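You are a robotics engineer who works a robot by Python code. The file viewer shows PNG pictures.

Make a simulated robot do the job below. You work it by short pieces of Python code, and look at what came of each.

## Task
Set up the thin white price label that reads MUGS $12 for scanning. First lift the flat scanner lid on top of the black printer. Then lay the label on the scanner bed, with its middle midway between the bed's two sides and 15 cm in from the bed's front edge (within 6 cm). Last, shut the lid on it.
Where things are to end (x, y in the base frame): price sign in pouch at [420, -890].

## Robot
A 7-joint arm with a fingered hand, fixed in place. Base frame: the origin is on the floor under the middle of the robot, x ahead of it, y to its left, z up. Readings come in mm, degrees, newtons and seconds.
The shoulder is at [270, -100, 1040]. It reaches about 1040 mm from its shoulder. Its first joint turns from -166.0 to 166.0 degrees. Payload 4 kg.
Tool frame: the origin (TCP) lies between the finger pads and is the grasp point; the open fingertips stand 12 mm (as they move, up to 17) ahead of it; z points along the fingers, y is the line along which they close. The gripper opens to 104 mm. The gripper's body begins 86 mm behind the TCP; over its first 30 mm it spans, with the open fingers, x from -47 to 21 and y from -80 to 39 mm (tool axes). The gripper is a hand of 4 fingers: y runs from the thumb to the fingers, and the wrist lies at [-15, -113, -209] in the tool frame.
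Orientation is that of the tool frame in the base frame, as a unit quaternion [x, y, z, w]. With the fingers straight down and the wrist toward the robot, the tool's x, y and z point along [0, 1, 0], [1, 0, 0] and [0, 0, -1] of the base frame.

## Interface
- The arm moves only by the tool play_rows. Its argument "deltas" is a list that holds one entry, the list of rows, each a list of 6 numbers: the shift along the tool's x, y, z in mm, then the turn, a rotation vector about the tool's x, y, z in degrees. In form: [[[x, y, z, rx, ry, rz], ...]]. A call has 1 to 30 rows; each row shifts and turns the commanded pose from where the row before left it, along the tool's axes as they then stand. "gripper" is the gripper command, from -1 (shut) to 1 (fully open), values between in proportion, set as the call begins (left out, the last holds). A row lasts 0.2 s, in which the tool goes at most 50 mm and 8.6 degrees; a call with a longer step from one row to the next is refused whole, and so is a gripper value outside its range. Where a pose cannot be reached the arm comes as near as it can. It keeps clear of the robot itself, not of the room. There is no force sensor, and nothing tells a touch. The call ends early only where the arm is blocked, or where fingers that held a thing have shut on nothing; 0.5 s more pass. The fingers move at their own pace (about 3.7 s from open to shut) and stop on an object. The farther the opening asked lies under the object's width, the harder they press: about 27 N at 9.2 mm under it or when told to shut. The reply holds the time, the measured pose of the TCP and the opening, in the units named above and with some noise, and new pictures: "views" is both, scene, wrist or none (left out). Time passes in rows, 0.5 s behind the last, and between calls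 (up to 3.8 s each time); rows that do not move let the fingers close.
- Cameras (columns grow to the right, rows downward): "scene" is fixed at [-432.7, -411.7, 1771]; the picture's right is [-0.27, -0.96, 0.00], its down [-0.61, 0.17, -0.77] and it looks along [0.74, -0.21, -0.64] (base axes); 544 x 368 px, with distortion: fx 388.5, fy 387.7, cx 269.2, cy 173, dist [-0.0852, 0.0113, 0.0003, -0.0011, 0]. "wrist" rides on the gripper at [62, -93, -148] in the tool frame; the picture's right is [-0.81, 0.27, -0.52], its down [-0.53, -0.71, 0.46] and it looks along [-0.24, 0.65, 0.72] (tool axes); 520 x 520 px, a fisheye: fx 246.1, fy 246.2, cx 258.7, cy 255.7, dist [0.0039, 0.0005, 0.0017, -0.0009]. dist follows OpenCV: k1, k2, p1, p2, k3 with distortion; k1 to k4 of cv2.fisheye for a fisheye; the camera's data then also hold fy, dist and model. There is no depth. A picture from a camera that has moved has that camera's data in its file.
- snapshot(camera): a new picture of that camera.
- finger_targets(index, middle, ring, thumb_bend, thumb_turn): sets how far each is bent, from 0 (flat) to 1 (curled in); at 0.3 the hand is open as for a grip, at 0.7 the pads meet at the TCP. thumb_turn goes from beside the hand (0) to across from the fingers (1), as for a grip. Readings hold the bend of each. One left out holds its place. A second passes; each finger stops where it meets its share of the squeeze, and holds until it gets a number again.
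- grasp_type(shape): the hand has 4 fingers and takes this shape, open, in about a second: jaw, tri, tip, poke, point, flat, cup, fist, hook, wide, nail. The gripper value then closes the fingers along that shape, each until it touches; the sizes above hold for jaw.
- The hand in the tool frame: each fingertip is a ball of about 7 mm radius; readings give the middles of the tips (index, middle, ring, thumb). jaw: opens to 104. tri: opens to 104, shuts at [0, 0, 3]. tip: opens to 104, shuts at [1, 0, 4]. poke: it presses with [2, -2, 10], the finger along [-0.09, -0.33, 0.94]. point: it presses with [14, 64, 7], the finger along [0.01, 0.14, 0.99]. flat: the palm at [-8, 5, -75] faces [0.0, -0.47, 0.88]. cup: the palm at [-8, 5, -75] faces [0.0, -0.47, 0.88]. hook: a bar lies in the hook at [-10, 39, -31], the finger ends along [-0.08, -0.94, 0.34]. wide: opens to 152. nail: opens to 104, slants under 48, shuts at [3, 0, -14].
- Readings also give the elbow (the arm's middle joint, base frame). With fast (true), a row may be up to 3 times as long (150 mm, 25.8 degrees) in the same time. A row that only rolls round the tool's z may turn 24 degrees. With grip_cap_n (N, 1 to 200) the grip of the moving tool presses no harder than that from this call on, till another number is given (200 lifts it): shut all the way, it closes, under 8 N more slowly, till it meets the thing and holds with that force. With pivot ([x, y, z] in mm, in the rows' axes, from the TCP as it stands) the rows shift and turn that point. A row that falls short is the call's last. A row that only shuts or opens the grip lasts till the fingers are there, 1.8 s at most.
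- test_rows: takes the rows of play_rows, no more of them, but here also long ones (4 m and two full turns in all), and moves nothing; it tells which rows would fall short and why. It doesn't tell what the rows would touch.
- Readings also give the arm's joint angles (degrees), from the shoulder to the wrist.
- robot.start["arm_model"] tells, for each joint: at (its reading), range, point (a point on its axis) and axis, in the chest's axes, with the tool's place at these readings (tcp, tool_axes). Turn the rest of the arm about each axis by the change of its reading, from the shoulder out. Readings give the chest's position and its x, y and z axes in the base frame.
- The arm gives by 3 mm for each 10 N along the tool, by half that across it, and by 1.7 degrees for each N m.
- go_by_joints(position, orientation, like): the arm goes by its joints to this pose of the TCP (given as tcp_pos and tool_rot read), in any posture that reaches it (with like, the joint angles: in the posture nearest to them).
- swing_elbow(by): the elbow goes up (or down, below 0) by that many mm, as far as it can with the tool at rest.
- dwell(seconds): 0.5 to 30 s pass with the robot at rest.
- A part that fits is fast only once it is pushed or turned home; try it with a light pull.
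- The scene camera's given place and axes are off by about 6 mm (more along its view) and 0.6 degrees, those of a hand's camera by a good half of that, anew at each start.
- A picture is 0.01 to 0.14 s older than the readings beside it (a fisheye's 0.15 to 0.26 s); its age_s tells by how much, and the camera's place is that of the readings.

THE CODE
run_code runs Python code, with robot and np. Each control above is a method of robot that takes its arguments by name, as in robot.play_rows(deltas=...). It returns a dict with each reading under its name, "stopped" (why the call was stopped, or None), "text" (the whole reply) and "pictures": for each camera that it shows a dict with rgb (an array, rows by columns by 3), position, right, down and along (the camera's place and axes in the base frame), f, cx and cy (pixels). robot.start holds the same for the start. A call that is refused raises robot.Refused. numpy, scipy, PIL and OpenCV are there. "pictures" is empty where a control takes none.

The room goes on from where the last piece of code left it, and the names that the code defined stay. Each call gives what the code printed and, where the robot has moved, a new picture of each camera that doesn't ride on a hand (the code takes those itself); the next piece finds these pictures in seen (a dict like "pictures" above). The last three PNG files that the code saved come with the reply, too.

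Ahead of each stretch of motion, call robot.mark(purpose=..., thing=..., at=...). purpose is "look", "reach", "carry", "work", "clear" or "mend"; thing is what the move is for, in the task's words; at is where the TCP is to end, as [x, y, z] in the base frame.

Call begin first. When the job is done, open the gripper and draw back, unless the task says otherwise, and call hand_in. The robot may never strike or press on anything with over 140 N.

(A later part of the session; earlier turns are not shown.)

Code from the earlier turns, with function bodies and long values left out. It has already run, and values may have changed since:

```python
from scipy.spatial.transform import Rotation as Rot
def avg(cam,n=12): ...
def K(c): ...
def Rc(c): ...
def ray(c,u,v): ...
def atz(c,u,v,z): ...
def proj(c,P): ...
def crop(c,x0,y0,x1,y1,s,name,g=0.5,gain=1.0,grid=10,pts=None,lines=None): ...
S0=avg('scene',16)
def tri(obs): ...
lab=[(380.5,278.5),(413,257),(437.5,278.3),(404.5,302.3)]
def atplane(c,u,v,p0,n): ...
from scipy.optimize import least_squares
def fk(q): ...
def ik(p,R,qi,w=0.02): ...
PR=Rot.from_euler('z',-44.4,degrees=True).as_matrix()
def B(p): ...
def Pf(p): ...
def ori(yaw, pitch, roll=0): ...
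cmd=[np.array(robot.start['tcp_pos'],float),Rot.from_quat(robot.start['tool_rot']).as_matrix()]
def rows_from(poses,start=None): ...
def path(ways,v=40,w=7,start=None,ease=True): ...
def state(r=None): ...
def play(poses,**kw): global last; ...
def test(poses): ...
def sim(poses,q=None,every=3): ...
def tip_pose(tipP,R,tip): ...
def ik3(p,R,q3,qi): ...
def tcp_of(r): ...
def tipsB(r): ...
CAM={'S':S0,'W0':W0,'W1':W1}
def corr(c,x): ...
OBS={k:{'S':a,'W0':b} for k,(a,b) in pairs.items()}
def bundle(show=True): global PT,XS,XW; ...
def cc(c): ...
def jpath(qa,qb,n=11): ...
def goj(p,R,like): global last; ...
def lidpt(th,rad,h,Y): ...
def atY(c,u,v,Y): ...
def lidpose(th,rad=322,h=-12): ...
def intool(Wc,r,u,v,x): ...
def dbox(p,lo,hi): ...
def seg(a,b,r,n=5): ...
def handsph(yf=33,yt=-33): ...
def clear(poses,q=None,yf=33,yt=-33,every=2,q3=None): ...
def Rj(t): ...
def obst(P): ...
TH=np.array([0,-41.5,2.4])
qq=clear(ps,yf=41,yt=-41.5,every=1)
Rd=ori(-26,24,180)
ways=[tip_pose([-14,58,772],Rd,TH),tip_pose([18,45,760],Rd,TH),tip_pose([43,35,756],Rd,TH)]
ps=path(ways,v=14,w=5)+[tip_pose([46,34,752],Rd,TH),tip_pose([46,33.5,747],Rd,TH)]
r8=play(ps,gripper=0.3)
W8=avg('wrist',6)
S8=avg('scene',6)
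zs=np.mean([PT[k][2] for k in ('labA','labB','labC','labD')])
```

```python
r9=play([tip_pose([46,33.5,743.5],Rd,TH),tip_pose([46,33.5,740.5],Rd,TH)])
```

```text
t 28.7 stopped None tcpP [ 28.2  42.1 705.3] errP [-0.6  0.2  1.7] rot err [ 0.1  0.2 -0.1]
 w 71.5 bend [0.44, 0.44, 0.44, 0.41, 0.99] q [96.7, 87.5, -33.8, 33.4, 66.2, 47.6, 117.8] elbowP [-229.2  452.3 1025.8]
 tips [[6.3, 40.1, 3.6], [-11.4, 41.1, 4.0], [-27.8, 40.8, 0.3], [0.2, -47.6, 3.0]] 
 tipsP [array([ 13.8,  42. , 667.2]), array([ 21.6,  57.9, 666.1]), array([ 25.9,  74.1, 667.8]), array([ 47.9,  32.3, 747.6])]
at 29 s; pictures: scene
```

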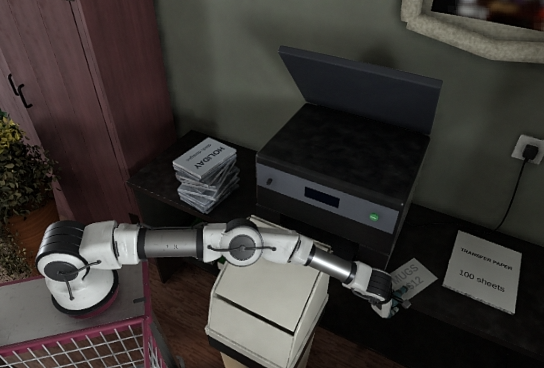

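```python
robot.mark(purpose='work',thing='price label',at=tip_pose([11,34,743],Rd,TH)[0].round().tolist())
ps=[tip_pose([x,34,z],Rd,TH) for x,z in [(43.5,740.7),(39,741),(33,741.3),(27,741.6),(21,742),(15.5,742.4),(11.5,742.8)]]
r10=play(ps)
W10=avg('wrist',6);S10=avg('scene',6)
crop(W10,120,200,400,440,5,'a.png',g=0.5,gain=1.3,grid=10)
```

```text
t 30.4 stopped None tcpP [ -4.1  42.8 710.5] errP [1.6 0.4 4.6] rot err [ 0.1  0.1 -0.1]
 w 67.9 bend [0.44, 0.44, 0.44, 0.44, 0.99] q [97.1, 82.8, -31.0, 43.6, 68.2, 45.4, 109.2] elbowP [-234.9  446.5 1058.7]
 tips [[6.3, 40.1, 3.6], [-11.4, 41.1, 4.0], [-27.8, 40.8, 0.3], [-0.2, -42.0, 2.4]] 
 tipsP [array([-18.5,  42.7, 672.4]), array([-10.8,  58.6, 671.3]), array([ -6.5,  74.8, 673. ]), array([ 13.3,  34.6, 747.9])]
at 30 s; pictures: scene, a.png
```

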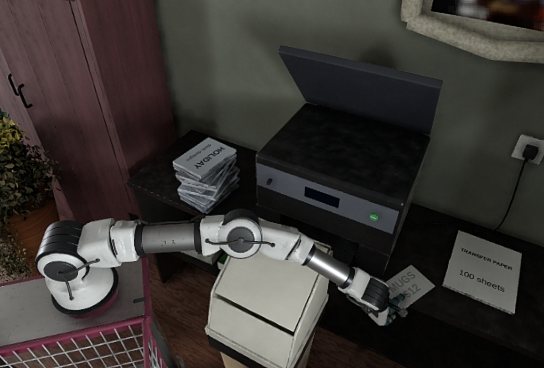

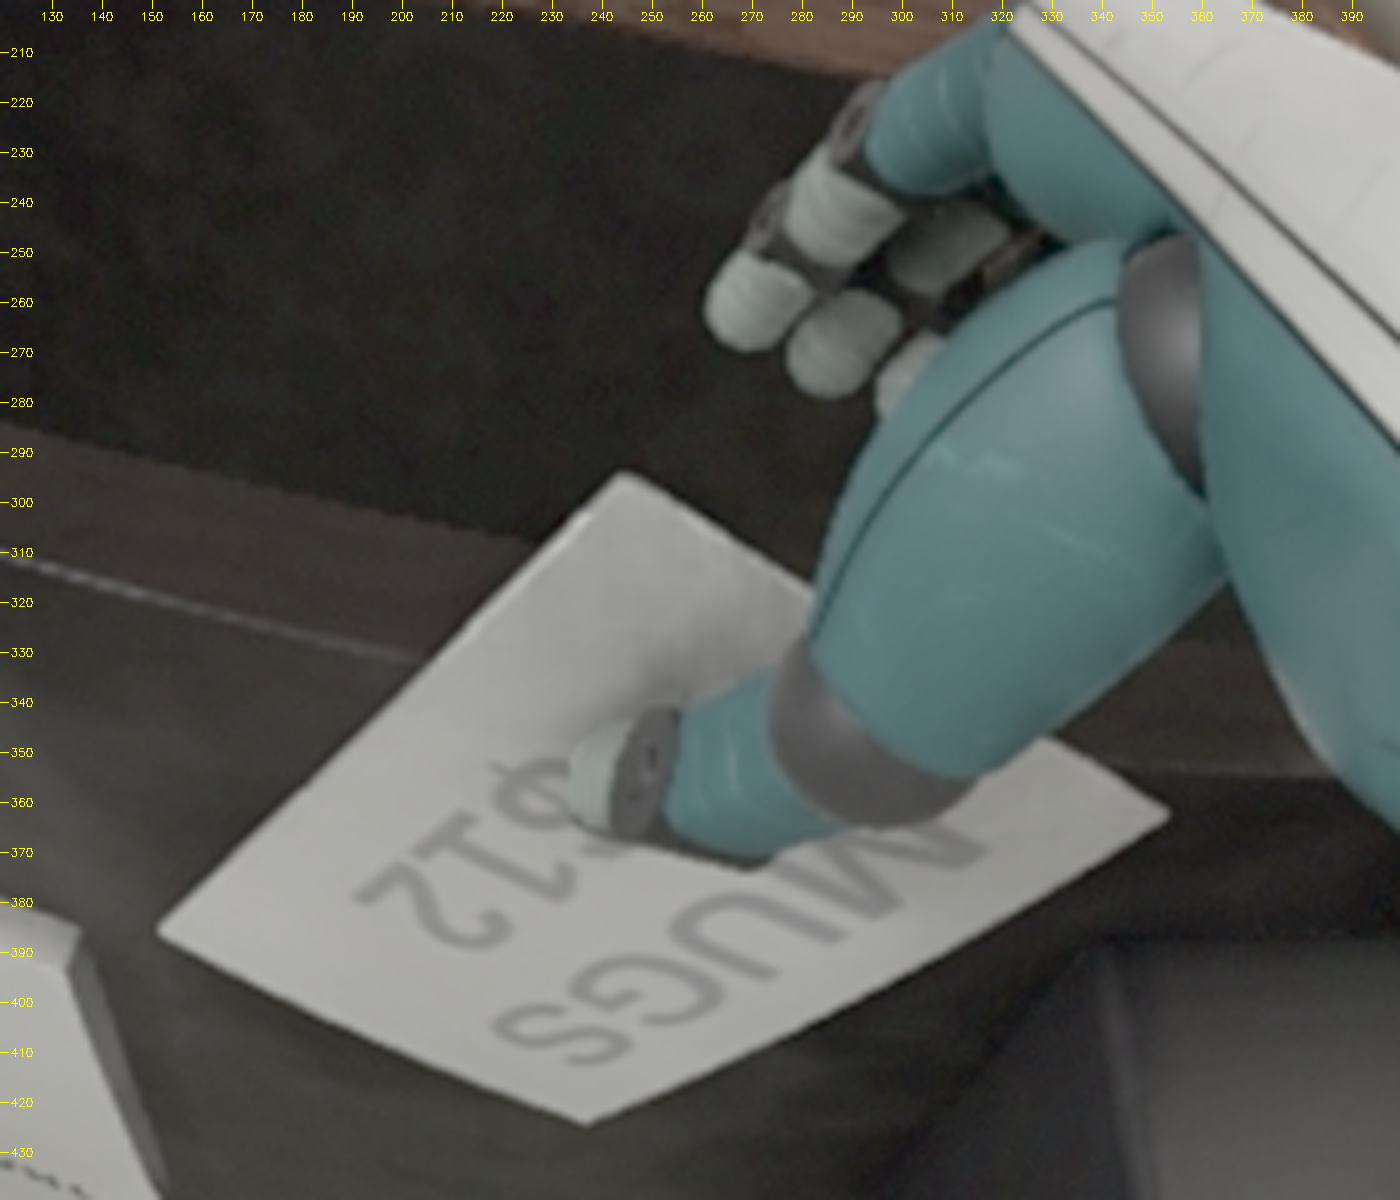

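```python
c=cc(W10)
L=np.array([Pf(atz(c,*p,738.5)) for p in [(354,362.3),(237,425),(150.5,385.7),(244.3,293)]]);print(L,L.mean(0))
print([Pf(atz(c,*p,738)) for p in [(130,314),(195,330.5),(350,353),(380,354.5)]])
Dc=L[3,:2];ul=(L[2]-L[3])[:2];ul/=np.linalg.norm(ul);us=(L[0]-L[3])[:2];us/=np.linalg.norm(us);print(np.degrees(np.arctan2(ul[1],ul[0])),np.degrees(np.arctan2(us[1],us[0])))
for yaw,g in [(-18,[-13,36]),(-22,[-13,36]),(-15,[-12,35])]:
    Rg=ori(yaw,3,180);pg=B(g+[738.5]);print(yaw,g)
    for nm,t in zip('imrt',[[6,7,4],[-11,7,4],[-27,8,0],[0,-8,3]]):
        q=Pf(pg+Rg@t);print('  ',nm,q,'in from short edge %.0f, long edge %.0f'%((q[:2]-Dc)@ul,(q[:2]-Dc)@us))
```

```text
[[ 19.8 118.2 738.5]
 [156.9  44.  738.5]
 [103.8 -46.6 738.5]
 [-31.   27.5 738.5]] [ 62.4  35.8 738.5]
[array([  7.6, -49.6, 738. ]), array([  8.4,  -0.8, 738. ]), array([  9.8, 110.2, 738. ]), array([  9.9, 136.9, 738. ])]
-28.802315704761533 60.699979665267165
-18 [-13, 36]
   i [-11.4  29.2 731.3] in from short edge 16, long edge 11
   m [ -6.2  45.3 731.3] in from short edge 13, long edge 28
   r [ -5.1  61.8 730.5] in from short edge 6, long edge 43
   t [ -9.8  34.9 746.3] in from short edge 15, long edge 17
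-22 [-13, 36]
   i [-11.9  29.1 731.3] in from short edge 16, long edge 11
   m [ -5.5  44.8 731.3] in from short edge 14, long edge 28
   r [ -3.3  61.2 730.5] in from short edge 8, long edge 43
   t [ -9.8  34.7 746.3] in from short edge 15, long edge 17
-15 [-12, 35]
   i [-10.   28.3 731.3] in from short edge 18, long edge 11
   m [ -5.6  44.7 731.3] in from short edge 14, long edge 27
   r [ -5.4  61.2 730.5] in from short edge 6, long edge 42
   t [ -8.7  34.1 746.3] in from short edge 16, long edge 17
at 30 s; pictures: none, as the robot has not moved
```

```python
Rg=ori(-20,3,180);pg=B([-13.5,37,739.3])
robot.mark(purpose='reach',thing='price label',at=pg.round().tolist())
p1=cmd[0]+[0,0,9]
ps=[(p1,Rd)]+path([(B([-9,40.5,725]),ori(-24,18,180)),(pg,Rg)],v=6,w=4,start=(p1,Rd),ease=False)
for p,R in ps: print(Pf(p+R@[-11,30,4]),Pf(p+R@[-27,30,0]),Pf(p+R@[0,-35,3]))
r11=play(ps,gripper=-0.4)
W11=avg('wrist',6)
crop(W11,120,200,400,440,5,'a.png',g=0.5,gain=1.3,grid=10,pts=proj(cc(W11),B(L)))
```

```text
[ -8.5  56.  685.8] [ -4.8  72.  687.5] [  9.6  34.9 745.6]
[ -9.2  54.3 691.1] [ -5.8  70.4 692.5] [  6.3  34.9 752.2]
[ -9.5  52.6 695.6] [ -6.5  68.8 696.8] [  3.2  34.9 757.8]
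[ -9.3  51.  699.5] [ -6.6  67.2 700.5] [ -0.   35.  762.8]
[ -8.9  49.4 703.2] [ -6.6  65.7 703.9] [ -3.2  35.1 767.3]
[ -8.3  47.9 706.4] [ -6.3  64.3 706.9] [ -6.2  35.2 771.1]
[ -7.5  46.5 709.1] [ -5.7  62.9 709.3] [ -9.   35.3 774.1]
t 32.3 stopped None tcpP [-15.   37.  739.5] errP [-1.5 -0.   0.2] rot err [-0.2 -0.1 -0.2]
 w 31.6 bend [0.58, 0.58, 0.58, 0.58, 1.0] q [106.8, 78.9, -13.3, 53.5, 88.9, 42.1, 69.8] elbowP [-286.8  416.  1085.4]
 tips [[5.2, 21.3, 4.6], [-10.8, 23.3, 3.3], [-27.2, 23.0, 0.6], [-0.1, -24.7, 3.3]] 
 tipsP [array([-13.5,  30.9, 718. ]), array([ -9.4,  46.4, 716. ]), array([ -6.4,  62.7, 716.4]), array([-10.5,  35.6, 764. ])]
at 32 s; pictures: scene, a.png
```

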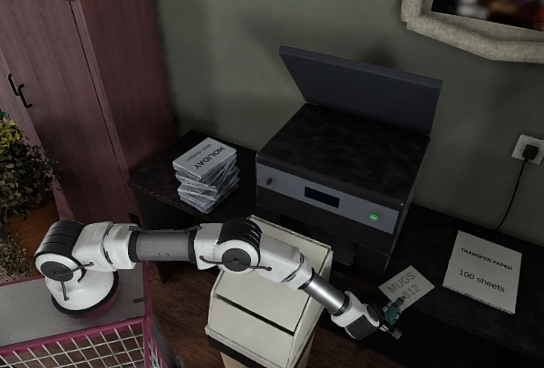

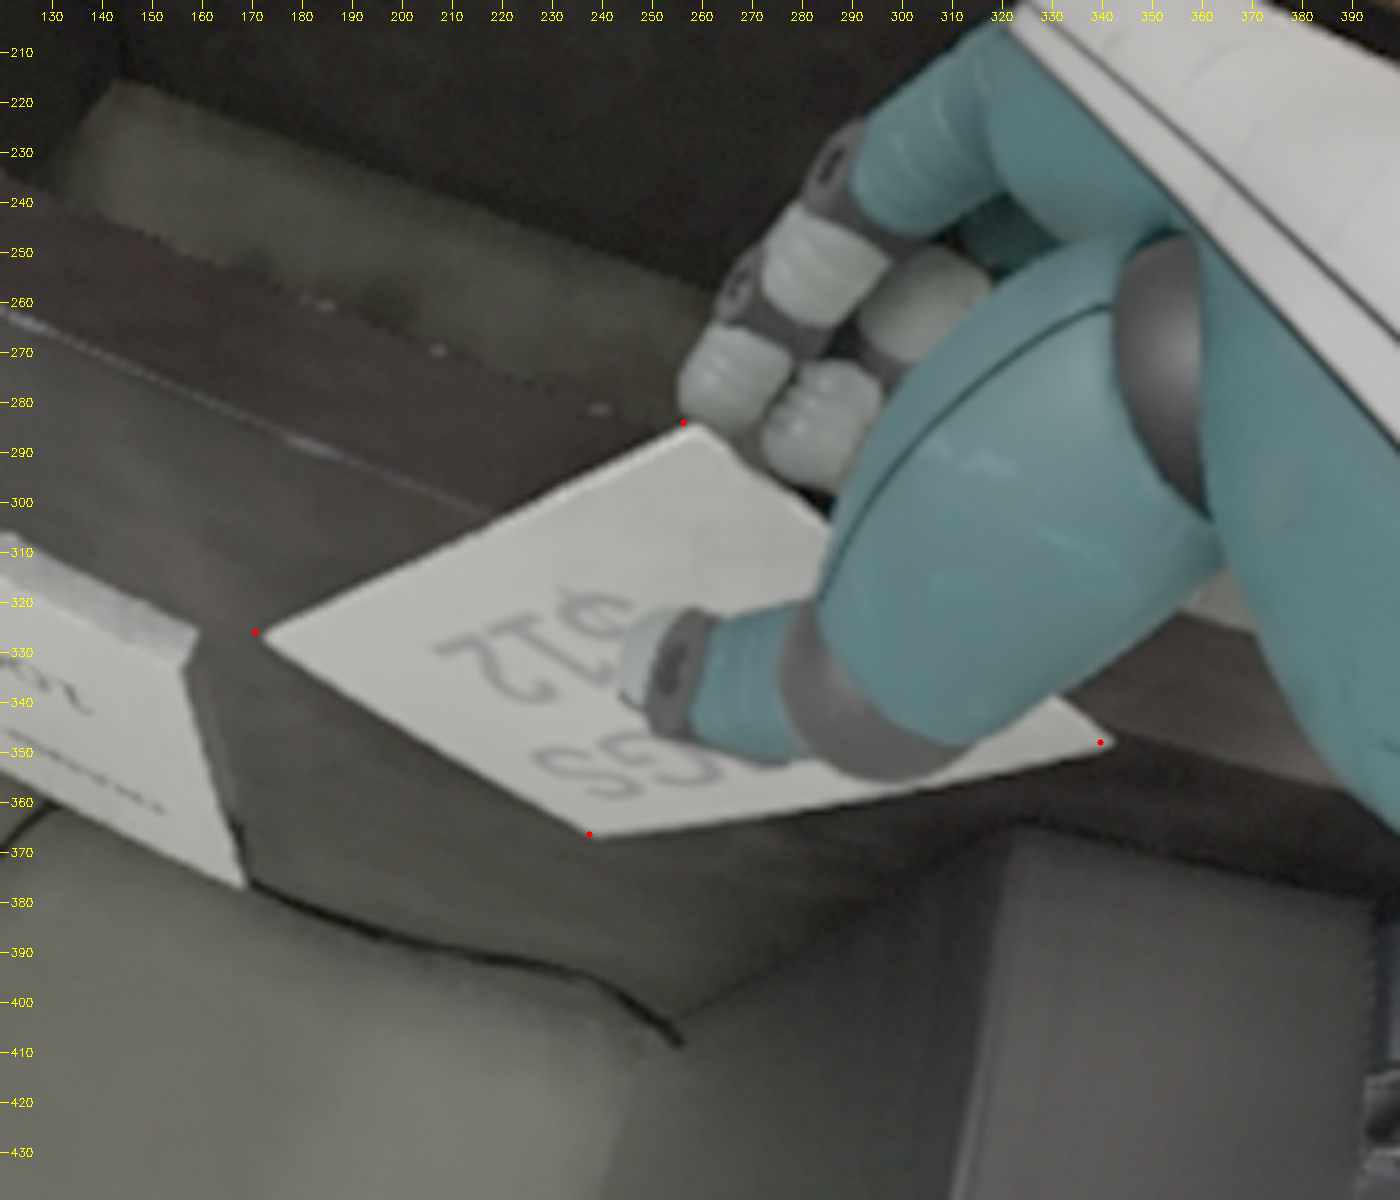

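```python
pg=B([-12.3,38,739])
r12=play([(pg,Rg),(pg,Rg)],gripper=-1,grip_cap_n=15)
print(r12['text'])
W12=avg('wrist',6)
crop(W12,120,200,400,440,5,'a.png',g=0.5,gain=1.3,grid=10,pts=proj(cc(W12),B(L)))
```

```text
t 33.2 stopped None tcpP [-12.4  38.  739.7] errP [-0.1 -0.   0.7] rot err [-0.4  0.  -0.1]
 w 11.1 bend [0.67, 0.67, 0.69, 0.65, 1.0] q [106.7, 78.7, -13.2, 53.8, 89.0, 42.0, 69.7] elbowP [-285.5  420.  1084.5]
 tips [[6.2, 10.8, 4.1], [-11.2, 11.9, 4.1], [-26.6, 9.6, 1.5], [0.0, -14.3, 3.2]] 
 tipsP [array([-11.3,  30.9, 728.7]), array([ -5.4,  47.3, 727.5]), array([ -2.4,  62.6, 730. ]), array([ -8.6,  36.6, 753.8])]
time_s: 33.2
tcp_pos: [66.0, -966.7, 739.7]
tool_rot: [-0.162, 0.71, -0.669, 0.151]
gripper_width: 11.1
shape: jaw
bend: [0.67, 0.67, 0.69, 0.65, 1.0]
fingertips: [[6.2, 10.8, 4.1], [-11.2, 11.9, 4.1], [-26.6, 9.6, 1.5], [0.0, -14.3, 3.2]]
joint angles: [106.7, 78.7, -13.2, 53.8, 89.0, 42.0, 69.7]
elbow: [138.2, -502.7, 1084.5]
joints allow a turn about the tool's z of: [30.0, -20.0]
chest position: [271.2, -2.9, 1038.2]
chest axes: [[1.0, 0.0, -0.001], [0.0, 1.0, 0.0028], [0.001, -0.0028, 1.0]]
at 33 s; pictures: scene, a.png
```

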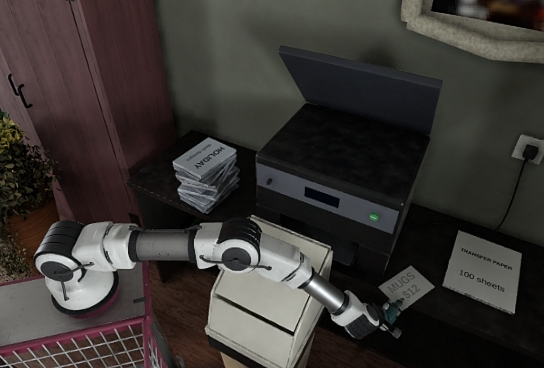

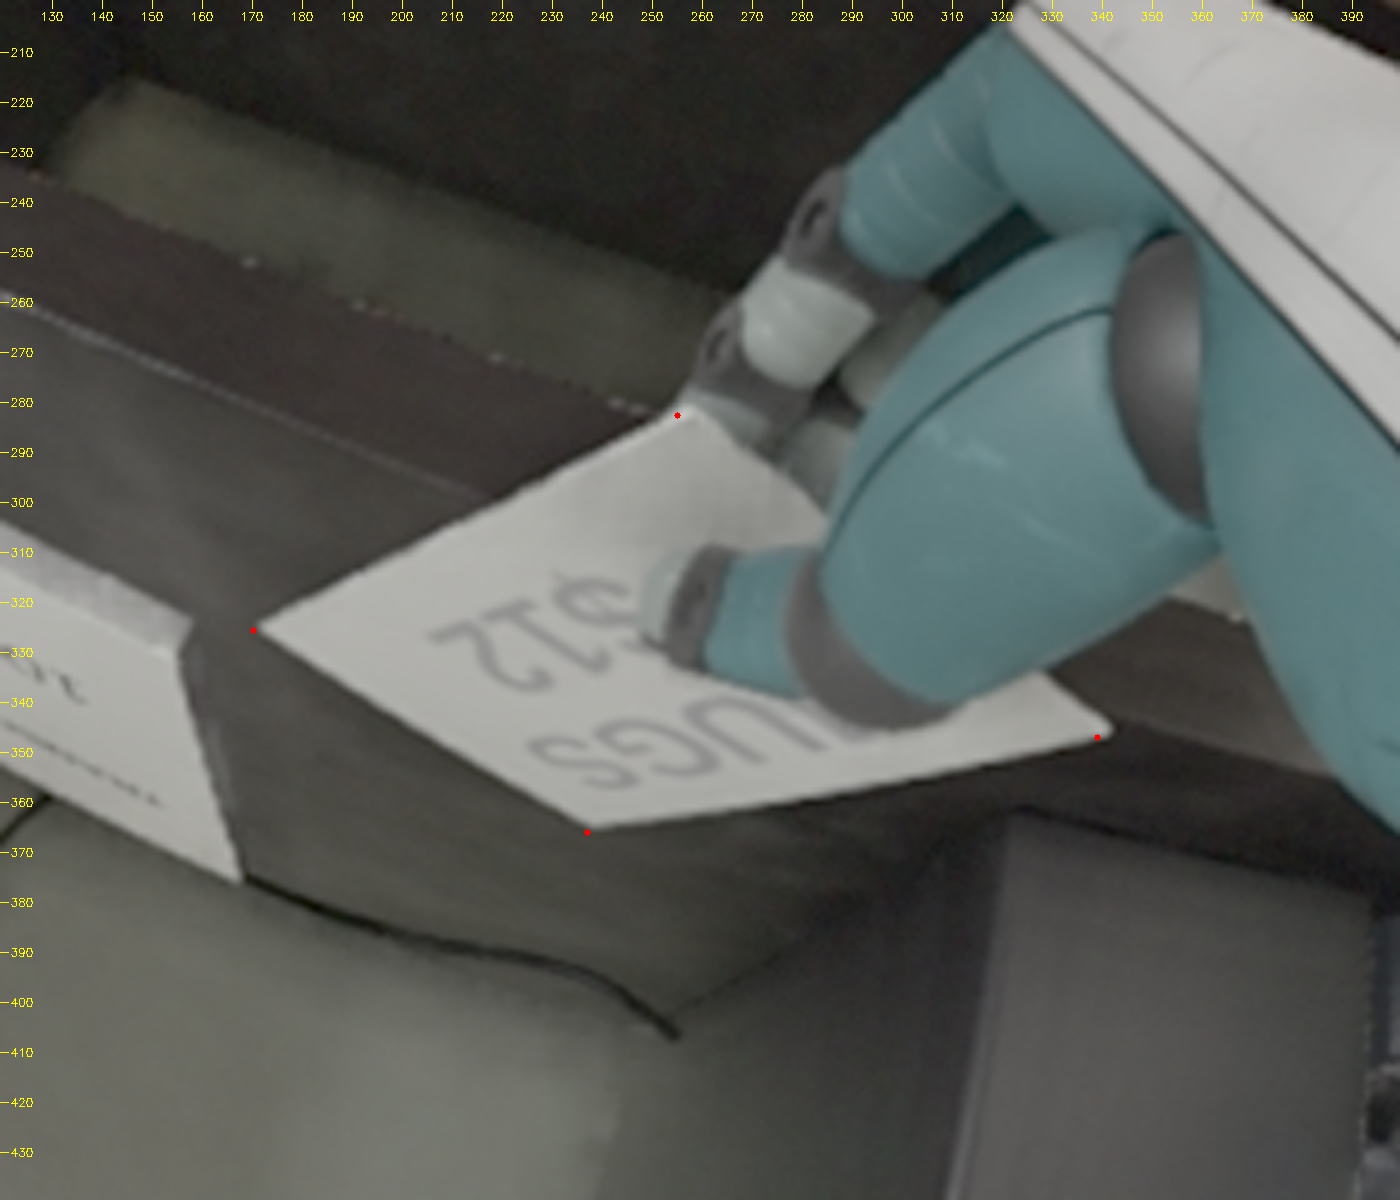

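```python
last=r13=robot.dwell(seconds=0.6);state()
W13=avg('wrist',6);S13=avg('scene',6)
crop(W13,120,200,400,440,5,'a.png',g=0.5,gain=1.3,grid=10,pts=proj(cc(W13),B(L)))
```

```text
t 34.0 stopped None tcpP [-12.3  38.  739.7] errP [-0.   0.   0.7] rot err [-0.4  0.  -0.2]
 w 0.1 bend [0.7, 0.71, 0.71, 0.69, 1.0] q [106.7, 78.7, -13.2, 53.8, 89.0, 42.0, 69.7] elbowP [-285.5  420.  1084.5]
 tips [[6.4, 2.9, 4.0], [-11.2, 2.8, 3.1], [-28.4, 2.6, 1.3], [0.7, -8.6, 2.9]] 
 tipsP [array([-10.9,  30.7, 736.6]), array([ -5.7,  47.5, 736.7]), array([ -1.5,  64.3, 737. ]), array([ -9.4,  36.2, 748.1])]
at 34 s; pictures: scene, a.png
```

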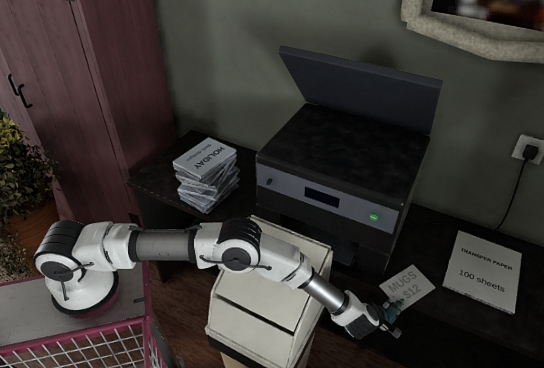

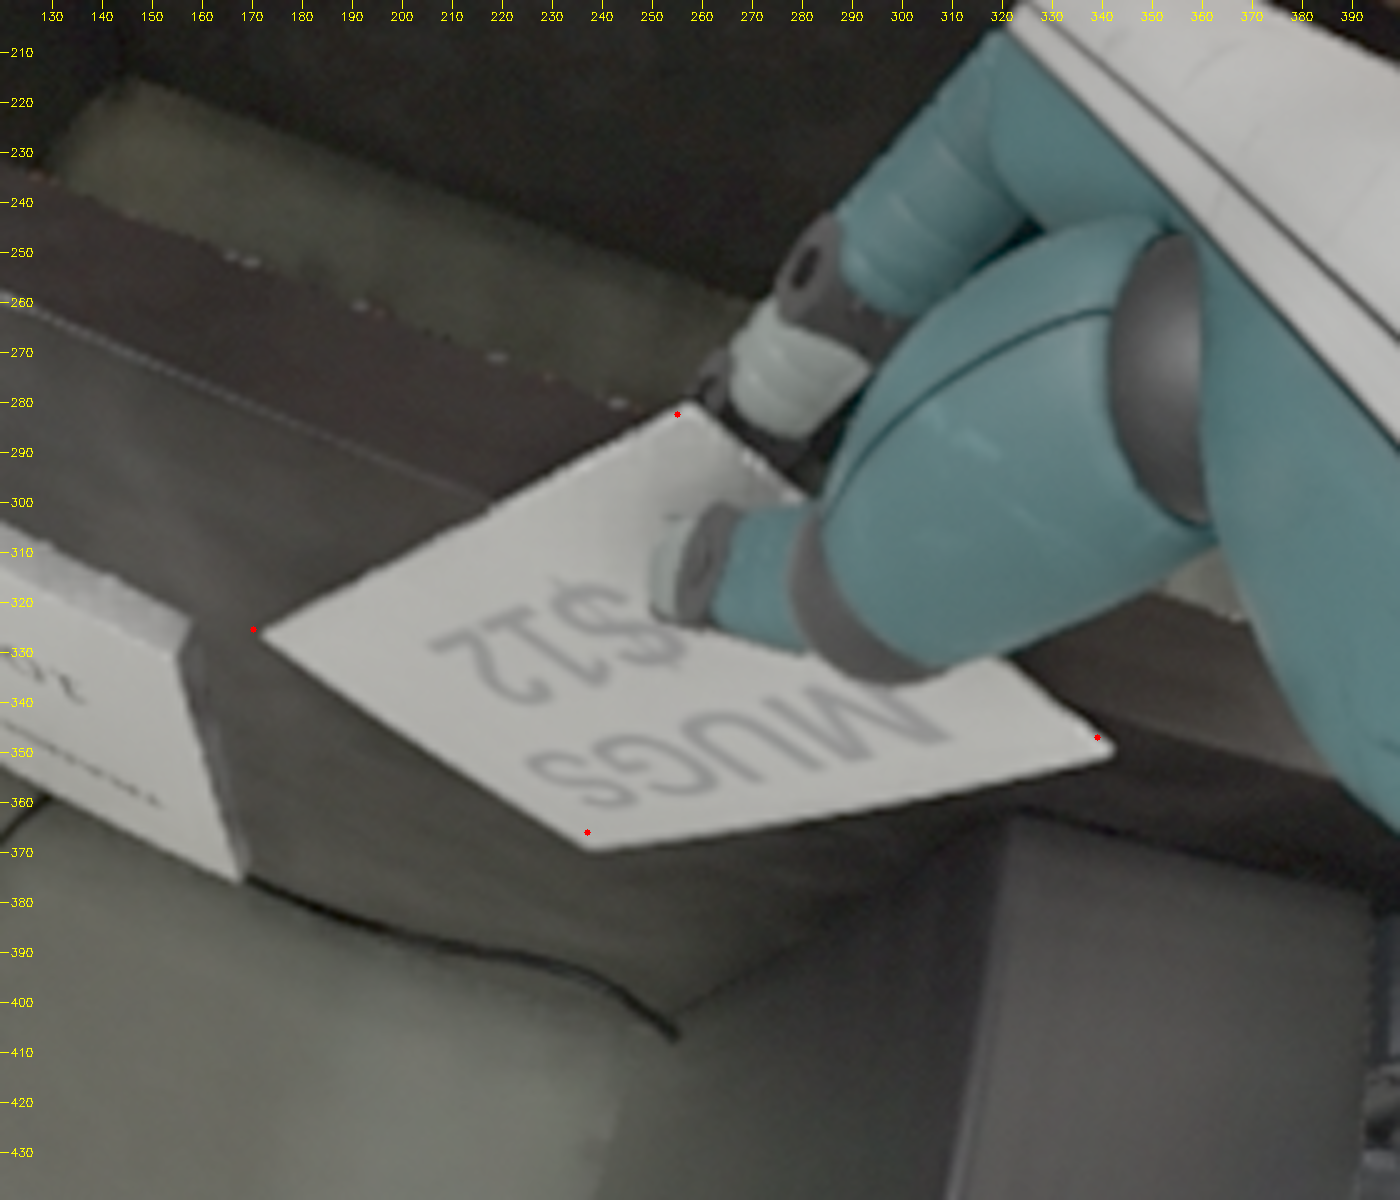

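```python
robot.mark(purpose='carry',thing='price label',at=B([31,305,1070]).round().tolist())
ps=[(B(p),Rg) for p in [(-12.6,37.8,742),(-13.5,37,748),(-15,35.5,758),(-17,34,770),(-19,32.5,780)]]
r14=play(ps)
W14=avg('wrist',6);S14=avg('scene',6)
crop(W14,120,200,400,440,5,'a.png',g=0.5,gain=1.3,grid=10)
crop(S14,340,220,470,350,8,'b.png',g=0.55,gain=1.2)
```

```text
t 35.5 stopped None tcpP [-19.4  33.7 779.1] errP [-0.4  1.2 -0.9] rot err [-0.3 -0.1 -0.1]
 w 0.1 bend [0.7, 0.71, 0.71, 0.69, 1.0] q [106.7, 74.6, -14.2, 56.2, 87.0, 43.4, 72.0] elbowP [-287.4  423.5 1116.6]
 tips [[10.6, 2.2, 4.2], [-11.2, 2.8, 3.1], [-28.0, 1.9, -0.4], [2.1, -7.8, 3.1]] 
 tipsP [array([-19.2,  22.4, 776.7]), array([-12.9,  43.2, 776.1]), array([-10.4,  60.2, 777.2]), array([-16.8,  30.5, 786.7])]
at 36 s; pictures: scene, a.png, b.png
```

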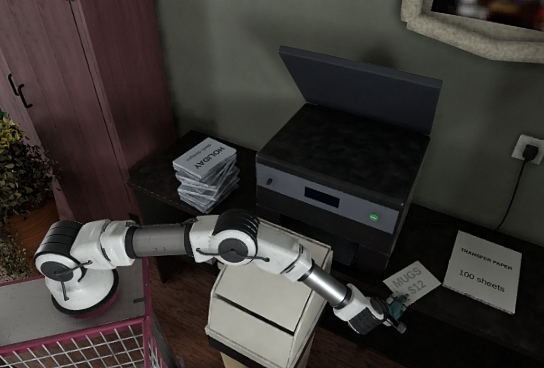

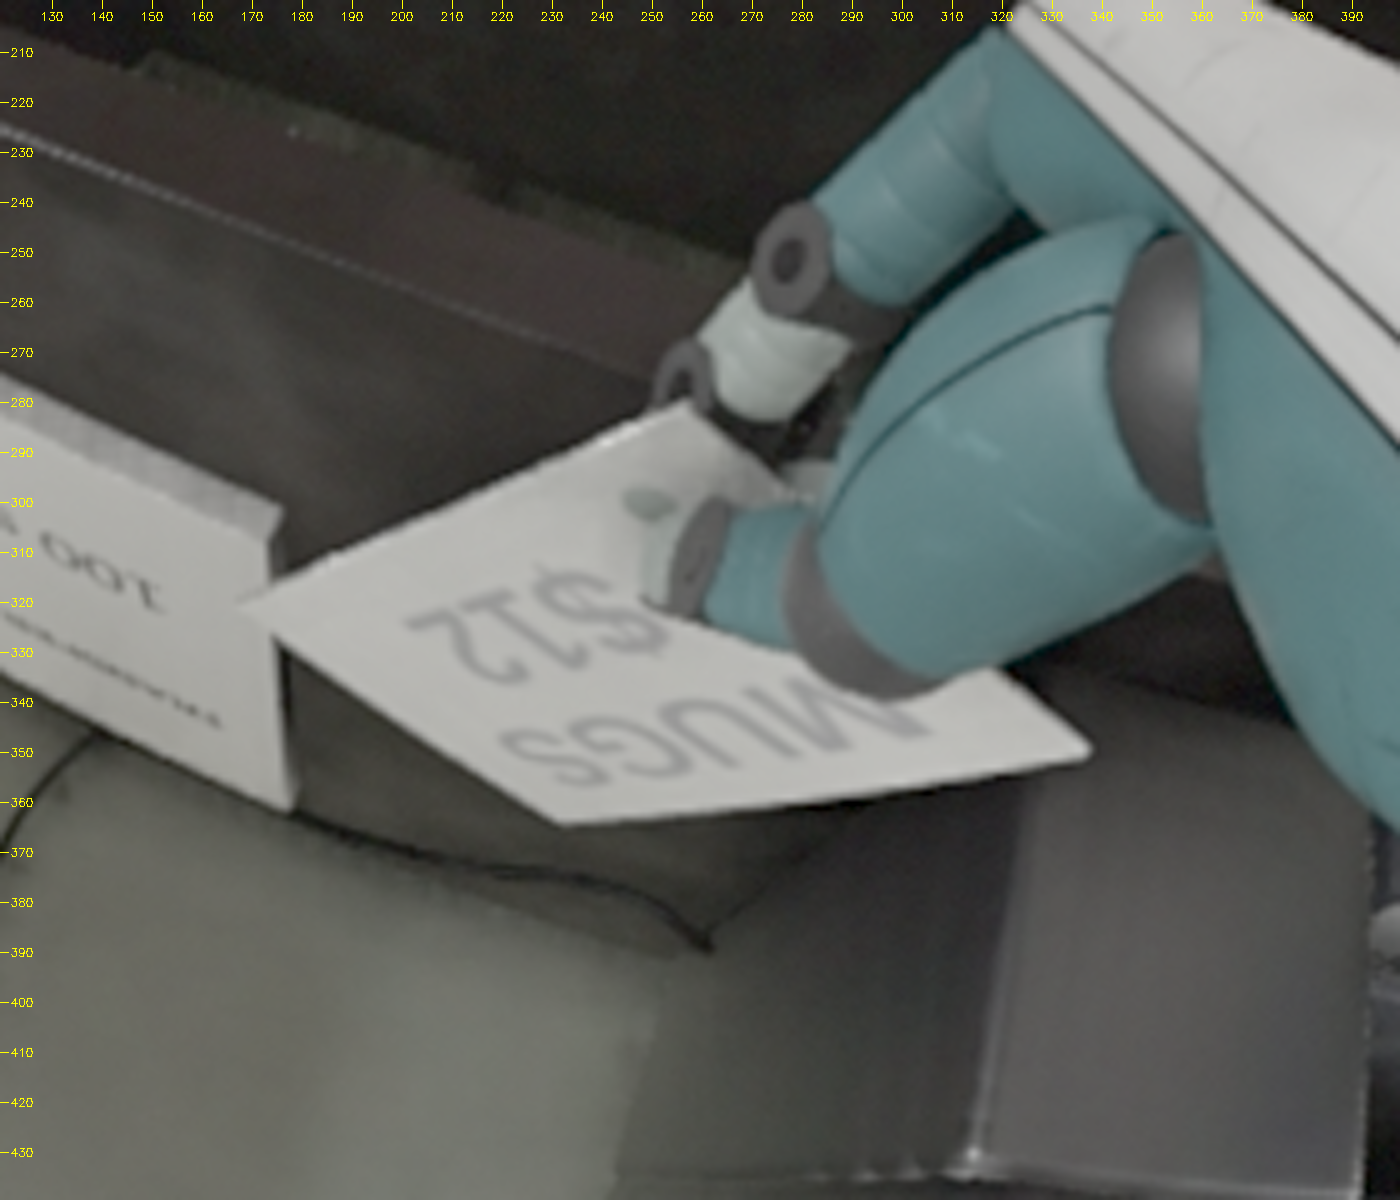

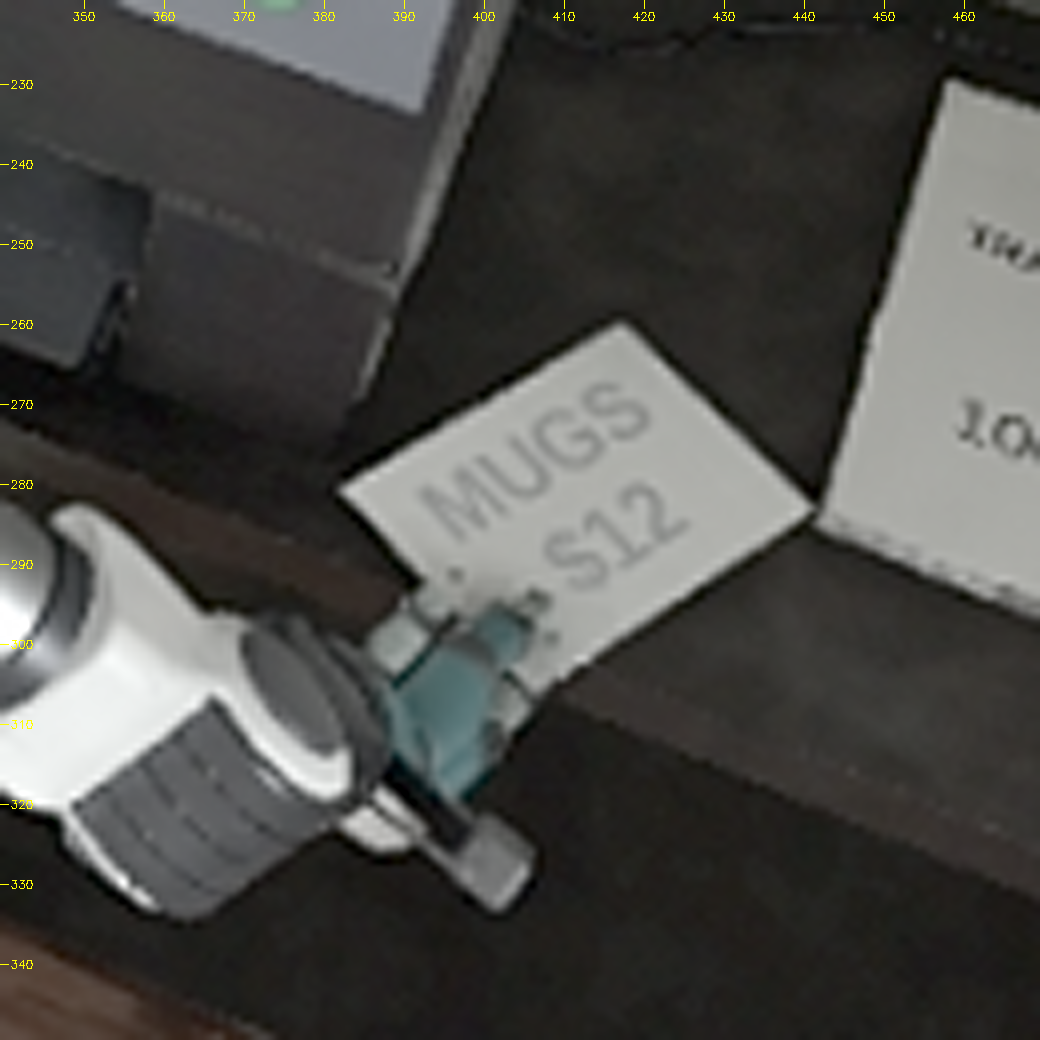

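```python
W14b=avg('wrist',6)
print('diff',np.abs(W14b['rgb']-W14['rgb'])[270:370,160:340].mean(),np.abs(W14b['rgb']-W14['rgb'])[380:440,160:340].mean())
LL,LW=153.,103.
LM={'A':[-LL/2,LW/2,0],'B':[LL/2,LW/2,0],'C':[LL/2,-LW/2,0],'D':[-LL/2,-LW/2,0]}
def labpose(obs,x0):
    def f(x):
        R=Rot.from_euler('ZYX',x[3:],degrees=True).as_matrix()
        return np.concatenate([(proj(cc(c),B(x[:3]+R@LM[k]))[0]-uv) for c,k,uv in obs])
    s=least_squares(f,np.array(x0,float));print('label',s.x,'rms',np.sqrt(np.mean(s.fun**2)).round(2));return s.x
x=labpose([(W14,'A',(338.5,349.8)),(W14,'B',(232,364.8)),(W14,'C',(166,319.8)),(W14,'D',(256,279)),(S14,'A',(381.5,280.6)),(S14,'B',(417,259.3)),(S14,'C',(441.7,283.2))],[50,30,780,-30,0,0])
p,R=tcp_of(r14);RL=PR@Rot.from_euler('ZYX',x[3:],degrees=True).as_matrix()
Lc=R.T@(B(x[:3])-p);LR=R.T@RL
print('centre in tool',Lc,'normal',(LR[:,2]*57.3),[ (k,Lc+LR@v) for k,v in LM.items()])
```

```text
diff 1.2389166666666667 0.7436934156378601
label [ 49.3  27.5 781.4 -30.8   0.8   1.9] rms 0.3
centre in tool [-17.6  -6.2  66.6] normal [  2.1 -57.2  -2.9] [('A', array([-82.6,  -5.3,   1.2])), ('B', array([-53.6, -11.7, 151.3])), ('C', array([ 47.5,  -7.1, 132. ])), ('D', array([ 18.5,  -0.6, -18.1]))]
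at 36 s; pictures: none, as the robot has not moved
```

```python
def hand_for(cP,yaw,pitch=0,roll=0):
    RL=PR@Rot.from_euler('ZYX',[yaw,pitch,roll],degrees=True).as_matrix();R=RL@LR.T
    return (B(cP)-R@Lc,R)
ways=[(B([-28,30,900]),Rg),(B([-30,32,1040]),ori(-20,3,180)),(B([-28,60,1110]),ori(-17,3,180)),hand_for([65,200,1122],-15),hand_for([88,315,1104],-3),hand_for([93,341,1088],-0.7)]
ps=path(ways,v=32,w=4)
G=np.array([[a,b,0] for a in np.linspace(-LL/2,LL/2,12) for b in np.linspace(-LW/2,LW/2,8)])
print(len(ps),[round(min(v.min() for v in obst(Pf(p+(Lc+G@LR.T)@R.T)).values())) for p,R in ps])
qq=clear(ps,yf=5,yt=-8,every=3);test(ps[:30])
p,R=ps[-1];print([Pf(p+R@np.array(t)) for t in last['fingertips']])
```

```text
21 [20, 22, 24, 26, 27, 27, 27, 27, 26, 21, 37, 46, 49, 50, 51, 52, 49, 43, 35, 25, 18]
0 e0.0 [107.  74. -15.  55.  86.  44.  74.] [-20.  32. 791.]  hand:shelf 42,printer 69 arm:bin 98,printer 185
3 e0.0 [106.  67. -17.  59.  83.  47.  79.] [-27.  30. 876.]  hand:printer 75,shelf 114 arm:bin 150,printer 192
6 e0.0 [104.  60. -21.  59.  78.  51.  87.] [-29.  30. 971.]  hand:printer 77,bin 165 arm:printer 195,bin 219
9 e0.0 [103.  54. -24.  55.  72.  57.  97.] [ -30.   36. 1067.]  hand:printer 73,bin 206 arm:printer 223,bin 296
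12 e0.0 [101.  46. -24.  63.  70.  61.  92.] [ -23.   94. 1115.]  hand:printer 65,bin 210 arm:printer 246,bin 324
15 e0.0 [ 96.  37. -21.  79.  70.  60.  81.] [  -1.  195. 1120.]  hand:printer 52,bin 178 arm:printer 236,bin 308
18 e0.0 [ 93.  32. -18.  89.  69.  61.  72.] [  23.  285. 1103.]  hand:printer 24,bin 159 arm:printer 209,bin 282
20 e0.0 [ 92.  32. -17.  92.  70.  60.  68.] [  30.  312. 1086.]  hand:printer 6,bin 142 arm:printer 193,bin 263
every row is in reach
fingertips at the last pose, as now bent (base frame): [[285.0, -812.0, 1084.0], [297.0, -793.0, 1082.0], [304.0, -778.0, 1083.0], [290.0, -804.0, 1094.0]]
[array([  36.3,  302. , 1083.8]), array([  31.3,  323.2, 1082.5]), array([  25. ,  339.2, 1082.9]), array([  34.2,  310.6, 1093.5])]
at 36 s; pictures: scene
```

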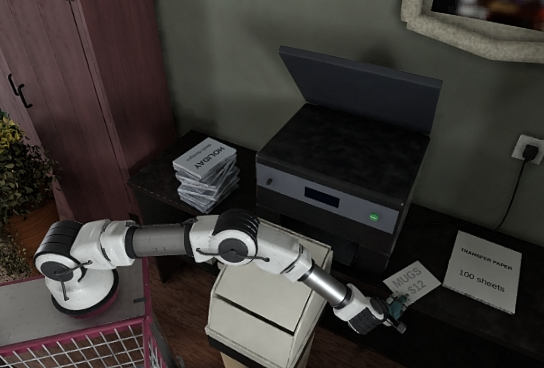

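```python
r15=play(ps)
W15=avg('wrist',6);S15=avg('scene',6)
crop(W15,120,200,400,440,5,'a.png',g=0.5,gain=1.3,grid=10)
crop(S15,270,110,420,240,8,'b.png',g=0.55,gain=1.2)
crop(W15,0,0,520,520,2,'c.png',g=0.5,gain=1.3,grid=20)
```

```text
t 40.7 stopped None tcpP [  31.8  311.7 1086.8] errP [ 1.4 -0.1  1. ] rot err [-0.1 -0.1  0.2]
 w 0.1 bend [0.7, 0.71, 0.72, 0.7, 1.0] q [91.7, 31.3, -17.0, 92.8, 69.7, 60.0, 68.3] elbowP [-309.   607.1 1379.6]
 tips [[5.6, 3.8, 3.9], [-10.6, 3.6, 3.2], [-27.2, 1.0, 0.2], [-0.6, -6.5, 2.7]] 
 tipsP [array([  36.4,  306.8, 1083. ]), array([  32.9,  322.6, 1082.7]), array([  27.1,  338.5, 1084.9]), array([  34.6,  313.1, 1093.1])]
at 41 s; pictures: scene, a.png, b.png, c.png
```

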